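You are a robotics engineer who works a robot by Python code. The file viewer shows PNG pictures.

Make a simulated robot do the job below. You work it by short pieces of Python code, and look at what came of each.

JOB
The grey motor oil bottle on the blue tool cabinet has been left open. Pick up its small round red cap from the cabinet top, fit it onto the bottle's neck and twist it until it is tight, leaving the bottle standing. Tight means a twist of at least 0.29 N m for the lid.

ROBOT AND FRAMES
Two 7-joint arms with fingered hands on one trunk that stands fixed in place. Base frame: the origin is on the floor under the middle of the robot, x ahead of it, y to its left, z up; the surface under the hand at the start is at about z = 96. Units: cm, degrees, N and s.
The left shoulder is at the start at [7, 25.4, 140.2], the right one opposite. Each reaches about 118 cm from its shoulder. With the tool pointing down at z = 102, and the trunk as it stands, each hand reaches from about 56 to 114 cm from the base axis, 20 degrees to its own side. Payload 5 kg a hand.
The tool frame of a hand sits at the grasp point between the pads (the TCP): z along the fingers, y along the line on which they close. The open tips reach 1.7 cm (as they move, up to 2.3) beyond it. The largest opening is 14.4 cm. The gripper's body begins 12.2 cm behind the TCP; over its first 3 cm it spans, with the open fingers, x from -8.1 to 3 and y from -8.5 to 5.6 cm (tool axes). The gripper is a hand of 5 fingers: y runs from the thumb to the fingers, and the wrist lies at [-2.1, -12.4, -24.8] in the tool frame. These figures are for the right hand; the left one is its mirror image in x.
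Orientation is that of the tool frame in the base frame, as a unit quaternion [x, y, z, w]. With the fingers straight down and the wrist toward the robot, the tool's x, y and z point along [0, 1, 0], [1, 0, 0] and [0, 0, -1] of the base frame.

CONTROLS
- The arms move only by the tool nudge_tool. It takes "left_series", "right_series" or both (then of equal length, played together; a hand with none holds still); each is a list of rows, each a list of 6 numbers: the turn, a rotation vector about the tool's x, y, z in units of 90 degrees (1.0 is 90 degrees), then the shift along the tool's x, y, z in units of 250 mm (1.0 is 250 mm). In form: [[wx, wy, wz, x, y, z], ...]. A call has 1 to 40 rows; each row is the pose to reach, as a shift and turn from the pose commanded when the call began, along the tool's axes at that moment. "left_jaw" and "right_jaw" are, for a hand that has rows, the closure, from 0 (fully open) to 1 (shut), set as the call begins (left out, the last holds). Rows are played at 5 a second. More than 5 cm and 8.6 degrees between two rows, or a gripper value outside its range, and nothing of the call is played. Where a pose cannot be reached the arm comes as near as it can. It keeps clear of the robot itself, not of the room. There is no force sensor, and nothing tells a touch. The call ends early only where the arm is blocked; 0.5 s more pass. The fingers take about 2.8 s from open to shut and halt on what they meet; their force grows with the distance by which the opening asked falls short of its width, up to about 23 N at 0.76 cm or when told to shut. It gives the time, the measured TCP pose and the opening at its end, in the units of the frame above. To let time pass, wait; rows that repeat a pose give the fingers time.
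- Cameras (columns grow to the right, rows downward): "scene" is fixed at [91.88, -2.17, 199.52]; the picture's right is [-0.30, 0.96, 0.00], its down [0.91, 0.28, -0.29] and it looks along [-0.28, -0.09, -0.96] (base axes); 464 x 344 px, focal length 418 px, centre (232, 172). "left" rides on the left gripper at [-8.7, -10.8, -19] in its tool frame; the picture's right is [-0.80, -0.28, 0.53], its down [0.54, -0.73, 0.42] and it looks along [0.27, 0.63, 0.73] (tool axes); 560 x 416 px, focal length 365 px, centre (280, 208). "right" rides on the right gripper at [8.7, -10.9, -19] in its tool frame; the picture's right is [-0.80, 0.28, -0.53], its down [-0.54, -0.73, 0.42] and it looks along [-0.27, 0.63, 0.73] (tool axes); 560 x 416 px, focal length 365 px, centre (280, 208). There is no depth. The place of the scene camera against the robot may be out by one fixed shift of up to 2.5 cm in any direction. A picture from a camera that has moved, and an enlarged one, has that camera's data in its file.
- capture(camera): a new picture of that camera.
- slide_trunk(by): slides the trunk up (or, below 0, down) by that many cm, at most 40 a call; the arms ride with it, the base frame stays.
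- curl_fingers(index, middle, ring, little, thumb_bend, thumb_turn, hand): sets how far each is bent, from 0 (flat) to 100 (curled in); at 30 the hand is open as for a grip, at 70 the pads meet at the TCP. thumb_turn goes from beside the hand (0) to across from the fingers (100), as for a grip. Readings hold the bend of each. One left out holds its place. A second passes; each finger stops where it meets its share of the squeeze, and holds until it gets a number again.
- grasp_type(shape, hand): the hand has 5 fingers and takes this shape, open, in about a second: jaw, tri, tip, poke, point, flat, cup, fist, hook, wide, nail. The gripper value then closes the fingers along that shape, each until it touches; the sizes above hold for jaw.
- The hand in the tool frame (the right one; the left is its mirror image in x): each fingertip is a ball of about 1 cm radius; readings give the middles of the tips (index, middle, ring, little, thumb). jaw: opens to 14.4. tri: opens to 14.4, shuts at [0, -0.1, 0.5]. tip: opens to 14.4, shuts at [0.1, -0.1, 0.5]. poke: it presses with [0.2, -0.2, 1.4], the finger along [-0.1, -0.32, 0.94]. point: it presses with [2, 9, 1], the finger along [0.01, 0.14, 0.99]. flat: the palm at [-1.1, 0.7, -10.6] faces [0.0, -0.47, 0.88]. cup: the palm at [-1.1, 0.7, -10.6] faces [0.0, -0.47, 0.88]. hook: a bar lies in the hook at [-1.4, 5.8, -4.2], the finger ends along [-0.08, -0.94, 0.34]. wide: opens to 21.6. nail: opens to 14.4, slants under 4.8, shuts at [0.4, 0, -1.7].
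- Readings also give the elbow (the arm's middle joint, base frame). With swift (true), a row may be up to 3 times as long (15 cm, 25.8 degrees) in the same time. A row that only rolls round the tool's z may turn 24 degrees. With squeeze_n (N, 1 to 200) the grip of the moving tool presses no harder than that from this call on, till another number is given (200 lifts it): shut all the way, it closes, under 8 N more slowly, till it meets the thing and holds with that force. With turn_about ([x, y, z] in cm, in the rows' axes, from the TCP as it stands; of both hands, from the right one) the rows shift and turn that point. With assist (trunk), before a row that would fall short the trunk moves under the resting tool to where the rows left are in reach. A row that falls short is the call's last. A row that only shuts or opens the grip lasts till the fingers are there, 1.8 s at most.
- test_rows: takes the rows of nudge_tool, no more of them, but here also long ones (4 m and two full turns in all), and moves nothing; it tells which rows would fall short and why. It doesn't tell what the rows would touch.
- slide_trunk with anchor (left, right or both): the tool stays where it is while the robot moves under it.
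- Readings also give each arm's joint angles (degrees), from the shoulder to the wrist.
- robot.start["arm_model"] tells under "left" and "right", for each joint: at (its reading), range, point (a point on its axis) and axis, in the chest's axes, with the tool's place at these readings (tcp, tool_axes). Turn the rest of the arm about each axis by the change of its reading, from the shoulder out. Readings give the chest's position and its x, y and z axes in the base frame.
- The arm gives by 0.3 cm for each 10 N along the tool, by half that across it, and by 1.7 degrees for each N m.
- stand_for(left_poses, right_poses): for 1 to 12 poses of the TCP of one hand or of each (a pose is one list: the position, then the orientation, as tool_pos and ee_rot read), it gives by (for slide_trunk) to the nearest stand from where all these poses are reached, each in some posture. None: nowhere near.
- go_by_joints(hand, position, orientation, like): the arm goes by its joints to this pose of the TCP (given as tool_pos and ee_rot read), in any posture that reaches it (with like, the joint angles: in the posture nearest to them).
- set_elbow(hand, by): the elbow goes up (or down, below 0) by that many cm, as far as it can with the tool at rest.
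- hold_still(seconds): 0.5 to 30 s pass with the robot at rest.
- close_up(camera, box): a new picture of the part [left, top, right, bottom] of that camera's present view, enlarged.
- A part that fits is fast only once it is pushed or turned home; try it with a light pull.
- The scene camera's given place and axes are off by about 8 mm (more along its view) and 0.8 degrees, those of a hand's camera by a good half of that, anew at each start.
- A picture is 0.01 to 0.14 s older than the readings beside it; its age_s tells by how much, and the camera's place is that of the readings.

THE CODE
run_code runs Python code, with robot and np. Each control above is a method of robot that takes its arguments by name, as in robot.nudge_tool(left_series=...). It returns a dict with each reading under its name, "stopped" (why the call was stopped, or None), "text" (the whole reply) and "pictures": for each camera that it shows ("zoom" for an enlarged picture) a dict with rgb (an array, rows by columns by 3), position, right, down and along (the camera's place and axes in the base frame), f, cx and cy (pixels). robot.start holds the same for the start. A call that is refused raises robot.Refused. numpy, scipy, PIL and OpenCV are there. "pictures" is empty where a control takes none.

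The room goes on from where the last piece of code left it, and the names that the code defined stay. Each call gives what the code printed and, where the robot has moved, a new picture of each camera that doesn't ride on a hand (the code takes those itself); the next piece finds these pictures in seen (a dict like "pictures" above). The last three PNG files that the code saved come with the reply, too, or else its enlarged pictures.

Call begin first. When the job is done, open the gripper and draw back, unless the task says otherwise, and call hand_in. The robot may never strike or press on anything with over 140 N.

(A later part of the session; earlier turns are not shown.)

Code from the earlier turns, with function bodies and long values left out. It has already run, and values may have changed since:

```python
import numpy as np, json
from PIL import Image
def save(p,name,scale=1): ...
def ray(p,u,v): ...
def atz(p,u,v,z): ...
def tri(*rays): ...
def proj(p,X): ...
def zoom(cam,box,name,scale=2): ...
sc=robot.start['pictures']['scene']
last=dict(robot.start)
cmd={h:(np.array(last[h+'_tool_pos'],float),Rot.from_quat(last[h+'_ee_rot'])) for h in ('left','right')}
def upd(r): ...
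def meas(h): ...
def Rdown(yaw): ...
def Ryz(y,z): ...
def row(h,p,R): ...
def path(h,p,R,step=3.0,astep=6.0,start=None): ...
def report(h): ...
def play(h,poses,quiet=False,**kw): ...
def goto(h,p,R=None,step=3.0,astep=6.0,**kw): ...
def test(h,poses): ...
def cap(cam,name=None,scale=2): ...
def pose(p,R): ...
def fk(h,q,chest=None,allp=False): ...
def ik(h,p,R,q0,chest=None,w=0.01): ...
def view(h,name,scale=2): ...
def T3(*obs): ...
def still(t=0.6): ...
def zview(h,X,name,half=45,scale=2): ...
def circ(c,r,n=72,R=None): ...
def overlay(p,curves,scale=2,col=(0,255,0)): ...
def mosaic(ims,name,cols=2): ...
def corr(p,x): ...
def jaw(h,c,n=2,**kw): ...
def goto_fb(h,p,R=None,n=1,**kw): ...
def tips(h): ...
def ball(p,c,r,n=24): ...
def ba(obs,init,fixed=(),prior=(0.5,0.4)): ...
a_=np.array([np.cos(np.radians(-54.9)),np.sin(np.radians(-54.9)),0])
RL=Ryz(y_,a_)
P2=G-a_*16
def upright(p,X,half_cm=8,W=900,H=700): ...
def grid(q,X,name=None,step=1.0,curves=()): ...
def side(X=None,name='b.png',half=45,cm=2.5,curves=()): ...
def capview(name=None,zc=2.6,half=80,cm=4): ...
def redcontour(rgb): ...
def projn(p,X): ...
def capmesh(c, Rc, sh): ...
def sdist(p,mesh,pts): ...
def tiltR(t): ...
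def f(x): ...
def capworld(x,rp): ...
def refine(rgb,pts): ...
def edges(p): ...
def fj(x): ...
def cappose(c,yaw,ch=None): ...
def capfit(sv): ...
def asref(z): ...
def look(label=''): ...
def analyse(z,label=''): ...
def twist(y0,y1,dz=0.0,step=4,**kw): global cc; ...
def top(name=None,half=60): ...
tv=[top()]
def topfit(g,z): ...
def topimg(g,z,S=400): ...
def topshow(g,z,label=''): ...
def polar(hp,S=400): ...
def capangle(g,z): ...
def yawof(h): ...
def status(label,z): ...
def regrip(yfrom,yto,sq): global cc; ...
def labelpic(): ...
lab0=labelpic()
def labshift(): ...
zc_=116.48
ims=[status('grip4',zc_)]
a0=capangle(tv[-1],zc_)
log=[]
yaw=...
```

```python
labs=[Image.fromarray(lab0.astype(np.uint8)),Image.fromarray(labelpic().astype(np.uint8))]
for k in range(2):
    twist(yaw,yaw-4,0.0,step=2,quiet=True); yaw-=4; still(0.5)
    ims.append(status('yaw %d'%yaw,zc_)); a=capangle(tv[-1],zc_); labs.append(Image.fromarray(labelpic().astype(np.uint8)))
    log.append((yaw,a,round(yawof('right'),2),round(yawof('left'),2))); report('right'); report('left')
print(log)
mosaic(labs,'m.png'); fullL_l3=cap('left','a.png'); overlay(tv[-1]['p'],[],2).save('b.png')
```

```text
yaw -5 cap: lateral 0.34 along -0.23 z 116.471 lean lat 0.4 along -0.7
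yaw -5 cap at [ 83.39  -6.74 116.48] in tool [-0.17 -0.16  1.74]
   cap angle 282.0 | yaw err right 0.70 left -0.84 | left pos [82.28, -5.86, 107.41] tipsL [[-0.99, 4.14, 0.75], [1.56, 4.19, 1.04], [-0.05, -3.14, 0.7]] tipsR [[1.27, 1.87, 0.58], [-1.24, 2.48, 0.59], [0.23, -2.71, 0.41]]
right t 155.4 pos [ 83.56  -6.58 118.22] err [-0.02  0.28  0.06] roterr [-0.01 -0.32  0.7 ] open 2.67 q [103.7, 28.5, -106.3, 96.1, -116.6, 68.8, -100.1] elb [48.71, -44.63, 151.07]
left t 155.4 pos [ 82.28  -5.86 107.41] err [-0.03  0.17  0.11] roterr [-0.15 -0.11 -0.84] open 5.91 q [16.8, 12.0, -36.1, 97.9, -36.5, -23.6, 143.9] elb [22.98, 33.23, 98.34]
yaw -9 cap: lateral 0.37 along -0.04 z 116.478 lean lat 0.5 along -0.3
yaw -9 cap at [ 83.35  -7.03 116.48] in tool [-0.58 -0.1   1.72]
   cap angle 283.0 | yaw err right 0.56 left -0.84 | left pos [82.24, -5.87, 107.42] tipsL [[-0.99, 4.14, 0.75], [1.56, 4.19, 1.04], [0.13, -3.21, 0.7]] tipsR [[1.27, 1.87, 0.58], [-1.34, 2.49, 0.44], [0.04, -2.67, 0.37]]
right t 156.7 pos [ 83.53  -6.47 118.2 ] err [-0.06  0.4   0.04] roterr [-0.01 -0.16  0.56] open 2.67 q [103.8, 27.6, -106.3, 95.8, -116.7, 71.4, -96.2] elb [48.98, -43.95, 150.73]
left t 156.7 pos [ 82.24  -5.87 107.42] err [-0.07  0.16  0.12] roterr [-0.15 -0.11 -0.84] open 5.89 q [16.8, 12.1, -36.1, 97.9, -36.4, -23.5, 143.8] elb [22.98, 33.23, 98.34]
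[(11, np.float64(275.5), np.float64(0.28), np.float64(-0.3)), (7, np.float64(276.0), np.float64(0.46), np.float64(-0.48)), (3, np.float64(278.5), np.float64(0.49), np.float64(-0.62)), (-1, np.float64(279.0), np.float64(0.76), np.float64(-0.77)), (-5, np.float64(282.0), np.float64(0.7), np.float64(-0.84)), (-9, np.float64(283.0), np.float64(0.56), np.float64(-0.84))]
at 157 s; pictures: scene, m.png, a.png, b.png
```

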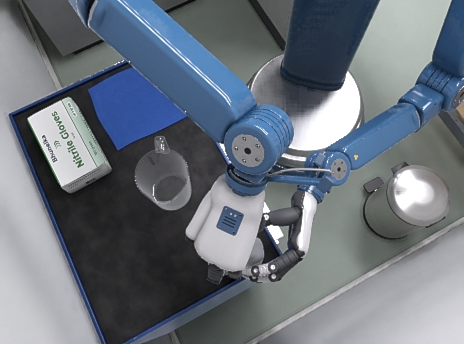

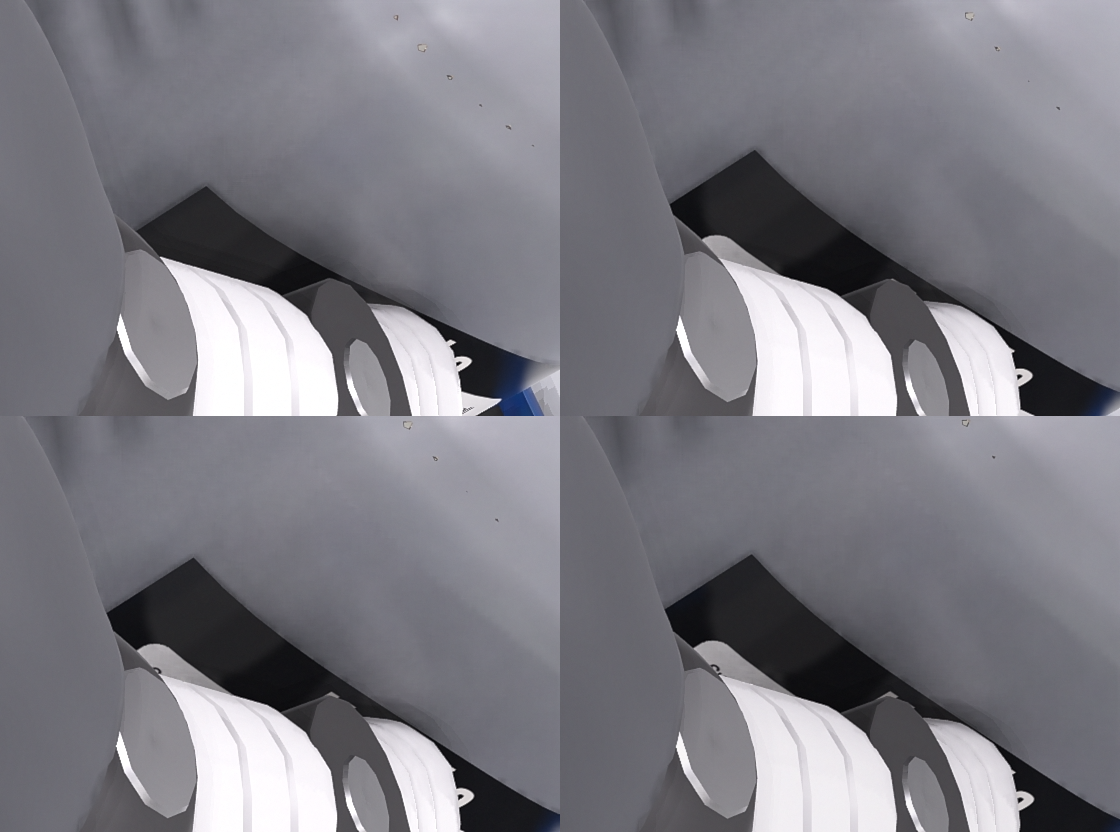

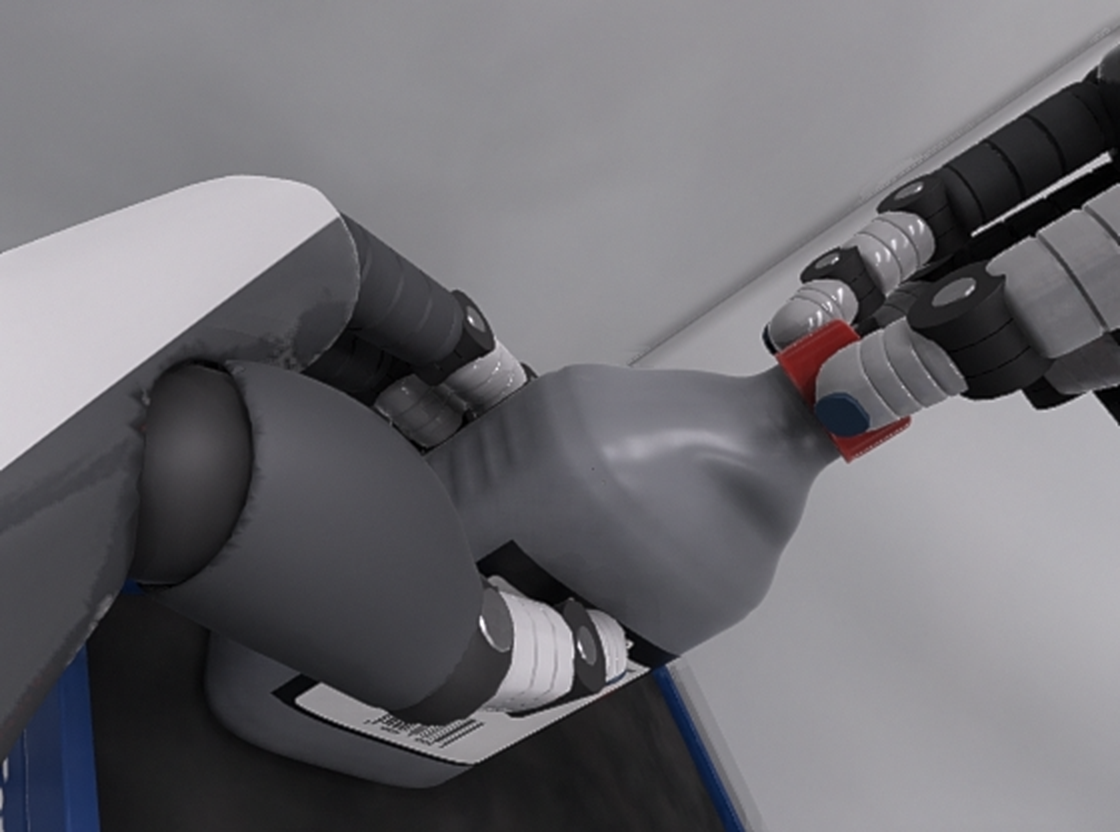

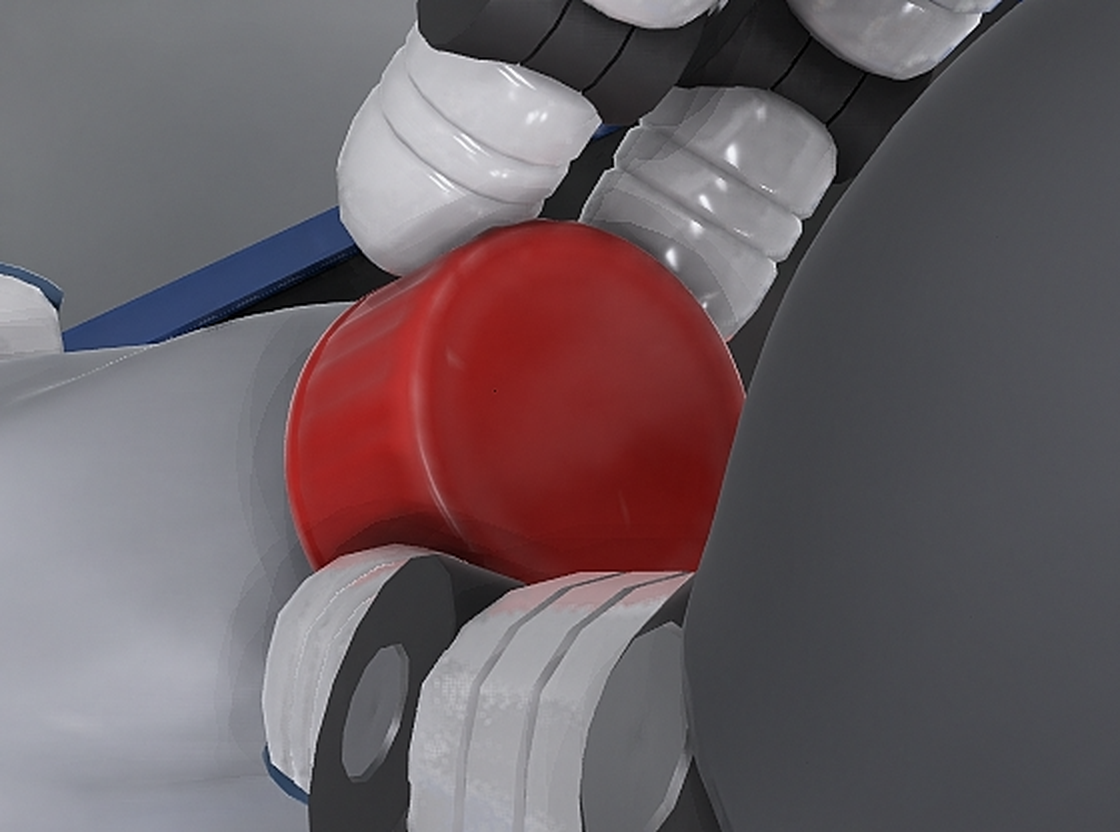

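```python
jaw('right',0.5,n=4); still(0.5); report('right'); report('left')
ims=[status('released',zc_)]
goto('right',cmd['right'][0]+[0,0,4],step=1.0,quiet=True)
goto('right',[79,-17,131],Rdown(0),2.5); still(0.5)
ims.append(look('clear')); mosaic(ims,'m.png')
view('right','a.png')
zs=zoom('scene',[180,190,310,300],'zb.png',2)
```

```text
right jaw 0.5 open 7.19 bend [50.0, 50.0, 95.0, 96.0, 50.0, 100.0] tips [[1.27, 4.58, 0.45], [-1.27, 4.59, 0.57], [-3.43, -0.94, -7.86], [-5.12, -1.15, -8.78], [0.0, -4.7, 0.37]]
right t 159.5 pos [ 83.55  -6.51 118.19] err [-0.04  0.36  0.03] roterr [ 0.    0.   -0.24] open 7.19 q [103.8, 27.4, -106.3, 95.5, -116.5, 71.9, -95.7] elb [49.2, -43.9, 150.8]
left t 159.5 pos [ 82.27  -5.83 107.43] err [-0.04  0.2   0.13] roterr [-0.07 -0.14 -0.19] open 5.89 q [16.5, 11.6, -35.8, 98.0, -36.9, -24.1, 143.8] elb [22.9, 32.78, 98.11]
released cap: lateral 0.32 along -0.15 z 116.483 lean lat -0.2 along -0.7
released cap at [ 83.49  -6.82 116.48] in tool [-0.31 -0.01  1.71]
   cap angle 281.0 | yaw err right -0.24 left -0.19 | left pos [82.27, -5.83, 107.43] tipsL [[-0.99, 4.14, 0.75], [1.56, 4.19, 1.04], [0.01, -3.2, 0.68]] tipsR [[1.27, 4.58, 0.45], [-1.27, 4.59, 0.57], [0.0, -4.7, 0.37]]
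right t 162.5 pos [ 78.86 -16.86 131.19] err [-0.14  0.14  0.19] roterr [ 0.   -0.16 -0.24] open 7.17 q [113.3, 42.6, -101.9, 104.5, -106.2, 72.4, -114.4] elb [40.97, -54.56, 155.33]
clear cap: lateral 0.25 along 0.24 z 116.503 lean lat -0.2 along -0.2
zb.png (344, 464, 3) {'position': array([ 91.88,  -2.17, 199.52]), 'right': array([-0.296 ,  0.9552,  0.    ]), 'down': array([ 0.9141,  0.2832, -0.2903]), 'along': array([-0.2773, -0.0859, -0.9569]), 'f': 1308.1, 'cx': 191.3, 'cy': -56.3, 'age_s': 0.111}
at 163 s; pictures: scene, m.png, a.png, zb.png
```

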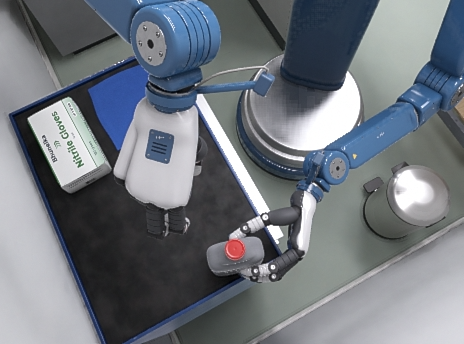

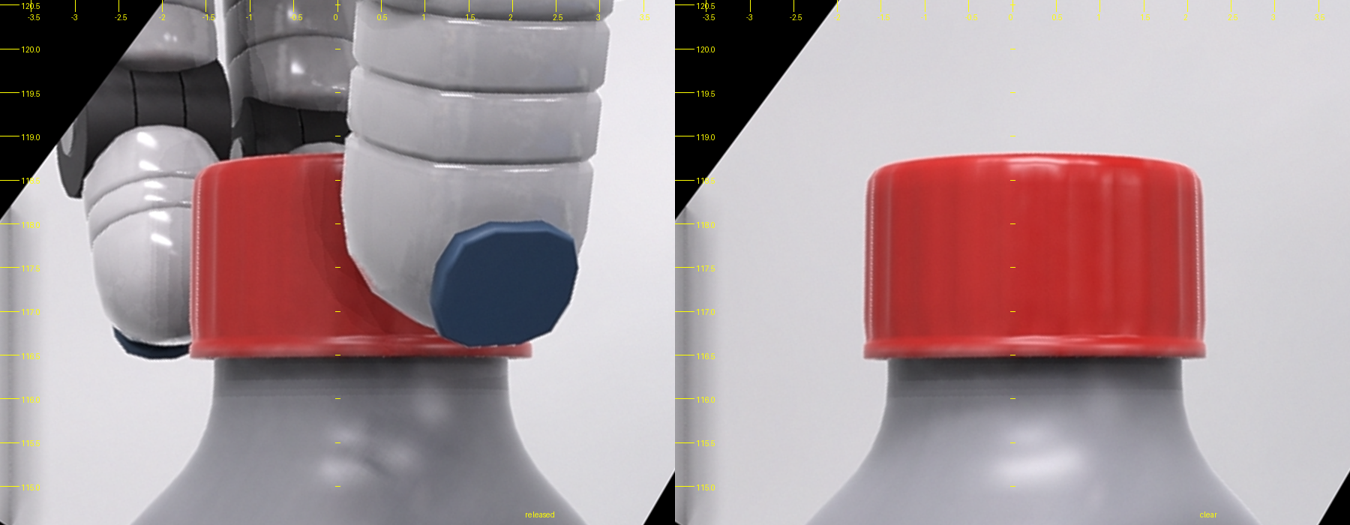

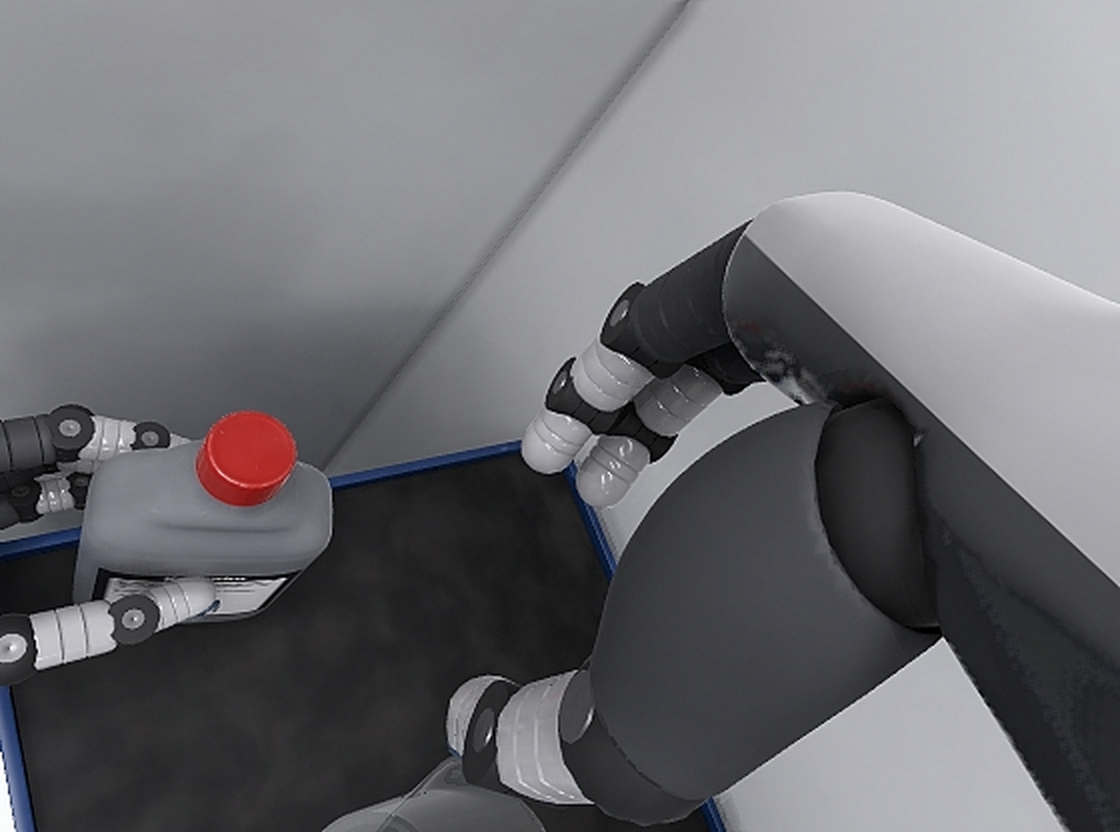

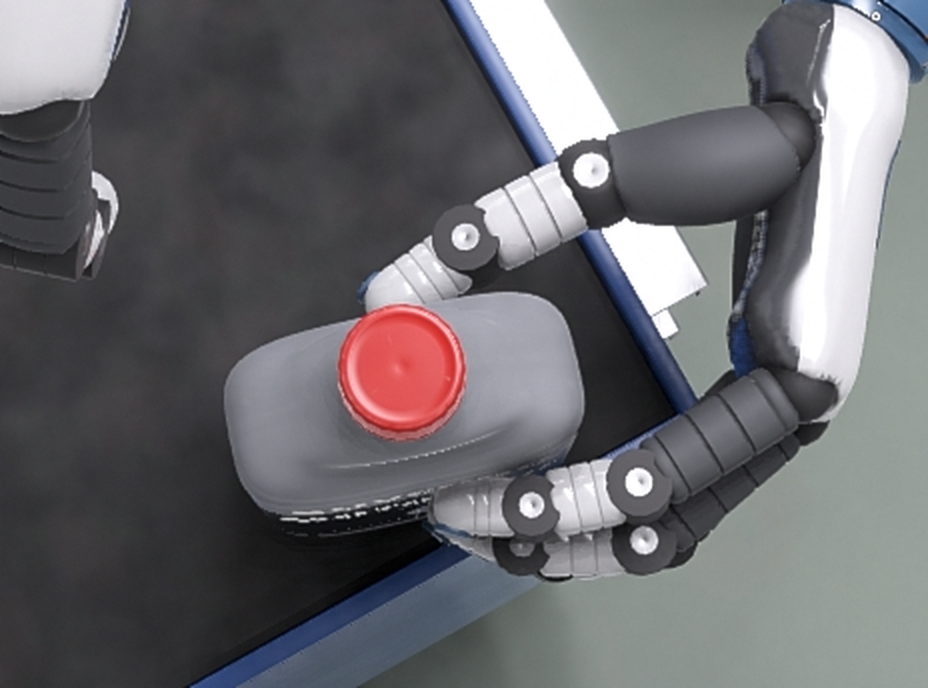

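```python
r=upd(robot.curl_fingers(index=40,middle=40,ring=40,little=40,thumb_bend=45,hand='left')); still(0.8); print(last['left_fingertips'])
jaw('left',0.0,n=3); still(0.5)
look('left open').save('m.png')
zs=zoom('scene',[180,190,310,300],'zb.png',2)
```

```text
[[-0.75, 6.36, 0.59], [1.6, 6.36, 0.66], [3.92, 6.44, -0.01], [5.97, 6.29, -1.88], [0.53, -5.61, 0.46]]
left jaw 0.0 open 13.93 bend [30.0, 30.0, 30.0, 30.0, 32.0, 97.0] tips [[-0.9, 8.13, 0.42], [1.63, 8.25, 0.62], [3.9, 8.33, 0.07], [6.12, 8.0, -2.57], [0.0, -8.28, 0.32]]
left open cap: lateral 0.25 along 0.20 z 116.493 lean lat -0.2 along -0.2
zb.png (344, 464, 3) {'position': array([ 91.88,  -2.17, 199.52]), 'right': array([-0.296 ,  0.9552,  0.    ]), 'down': array([ 0.9141,  0.2832, -0.2903]), 'along': array([-0.2773, -0.0859, -0.9569]), 'f': 1308.1, 'cx': 191.3, 'cy': -56.3, 'age_s': 0.101}
at 167 s; pictures: scene, m.png, zb.png
```

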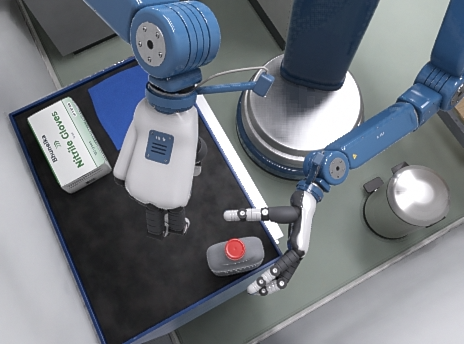

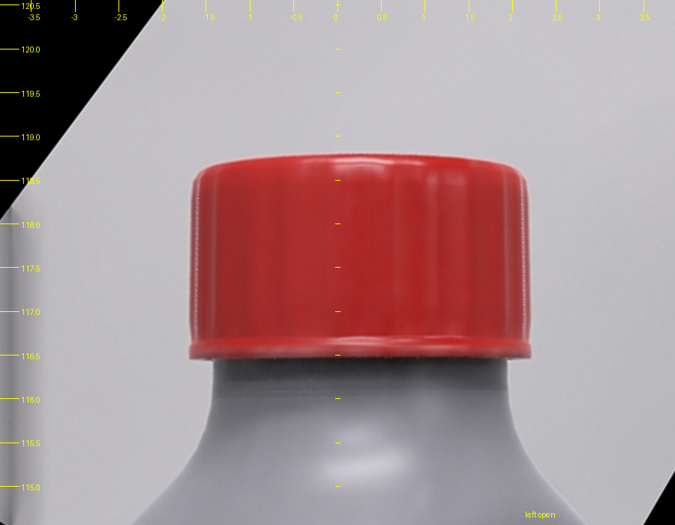

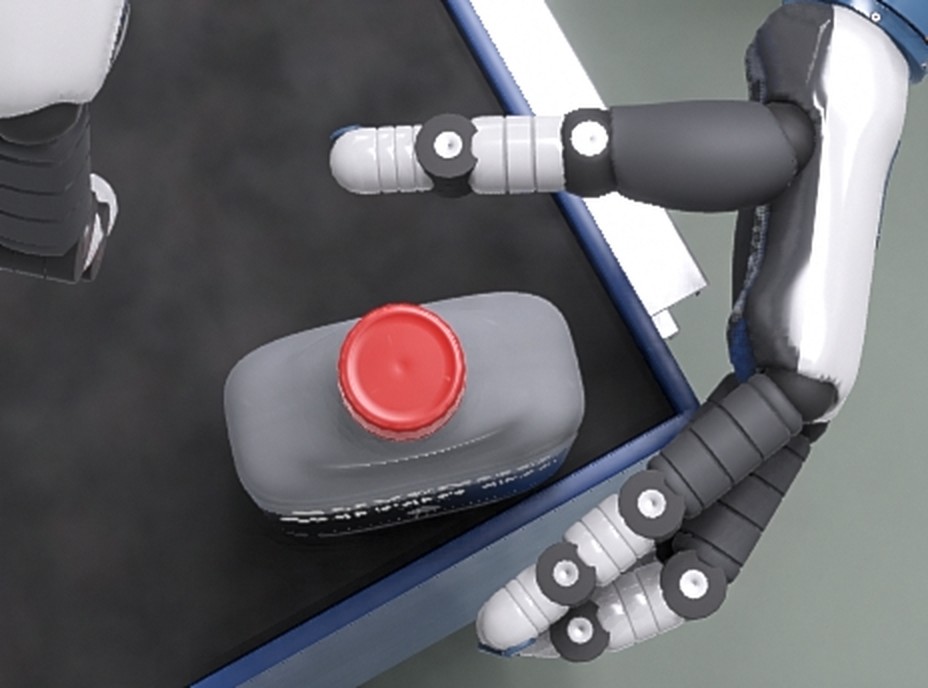

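```python
goto('left',P2,RL,2,quiet=True)
goto('left',P2-a_*3+[-4,0,6],RL,2)
goto('right',[70,-34,137],Rdown(0),3,right_jaw=0.0); still(2.0)
view('left','a.png'); view('right','b.png')
now=cap('scene')
mosaic([overlay(sc,[],2),overlay(now,[],2)],'m.png')
```

```text
left t 170.6 pos [ 67.93   8.89 113.38] err [-0.03  0.2   0.08] roterr [-0.03  0.11  0.07] open 13.93 q [1.8, 33.9, -29.9, 126.4, -28.2, -30.6, 145.6] elb [11.5, 49.99, 101.81]
right t 172.6 pos [ 69.87 -33.92 136.98] err [-0.13  0.08 -0.02] roterr [ 0.24 -0.24 -0.16] open 13.69 q [121.0, 64.7, -100.2, 114.2, -99.3, 76.5, -128.9] elb [27.0, -66.02, 152.95]
at 176 s; pictures: scene, a.png, b.png, m.png
```

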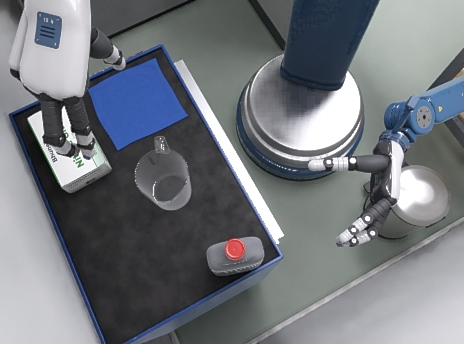

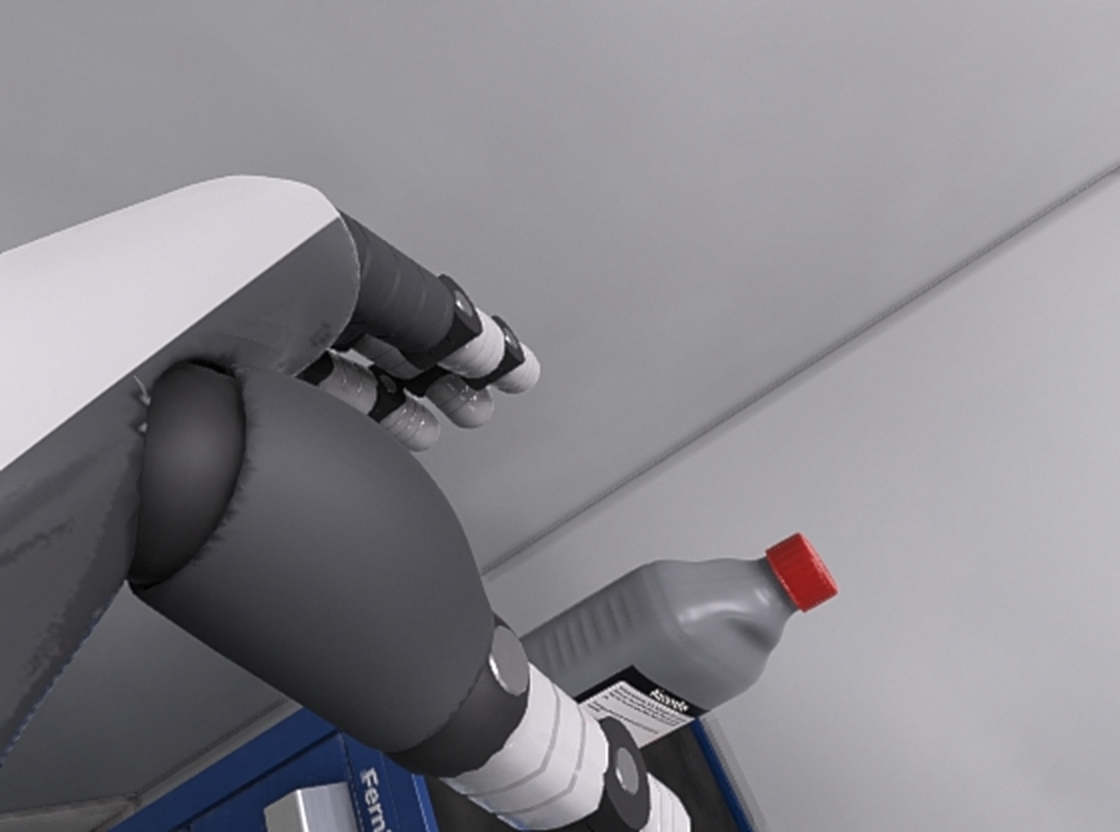

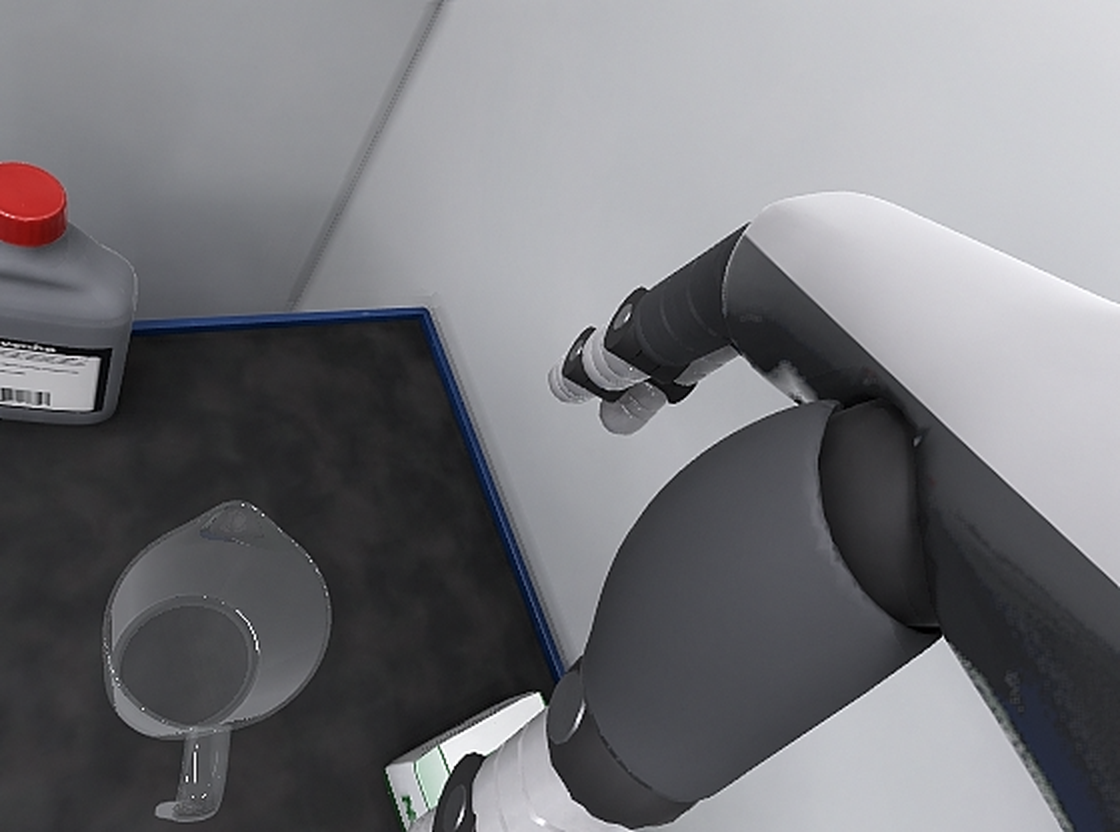

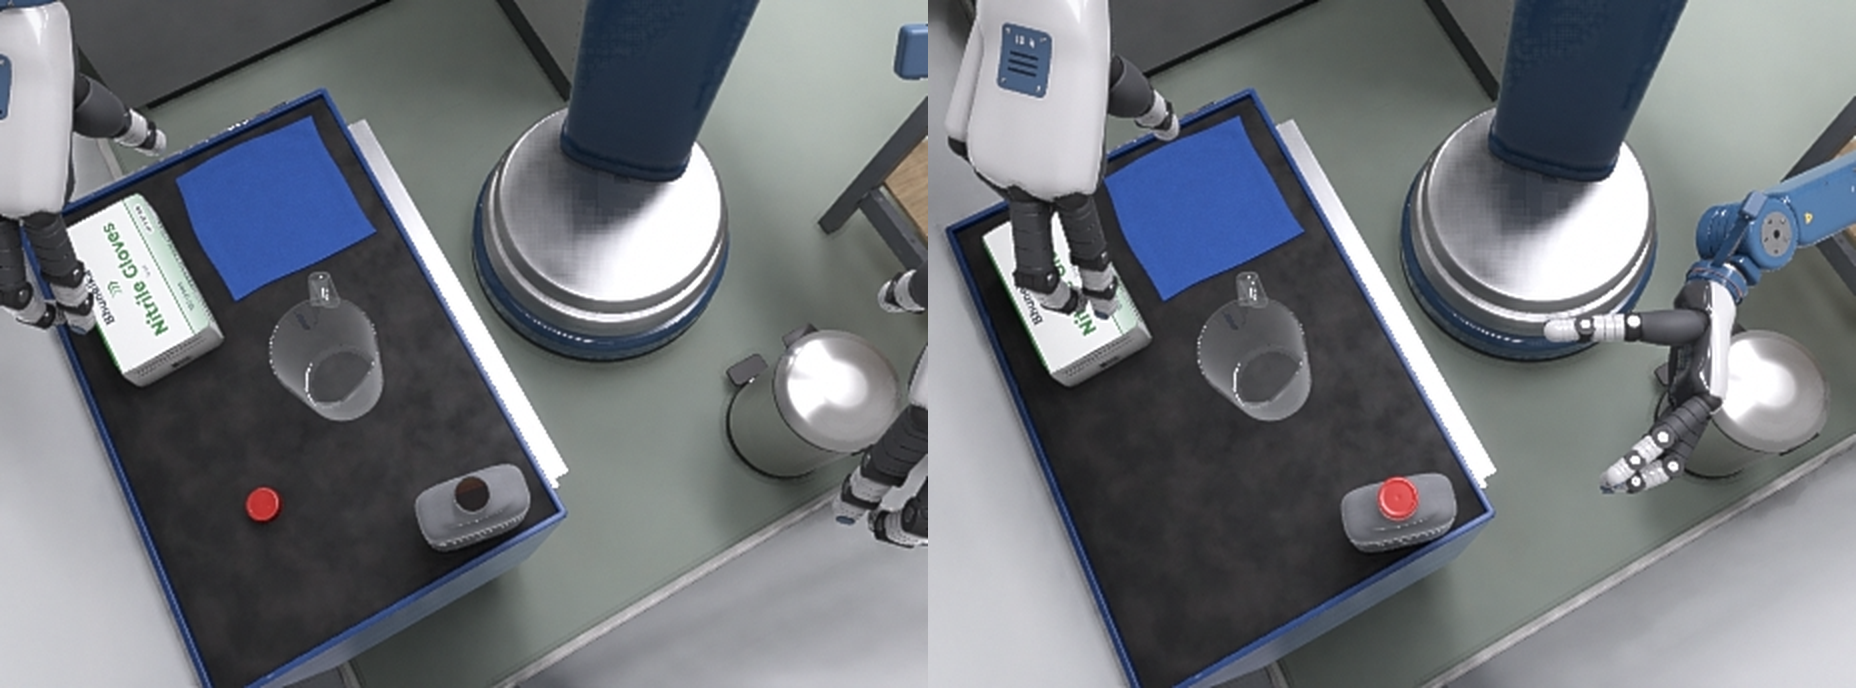

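Request:
hand_in()

```text
Handed in.
```

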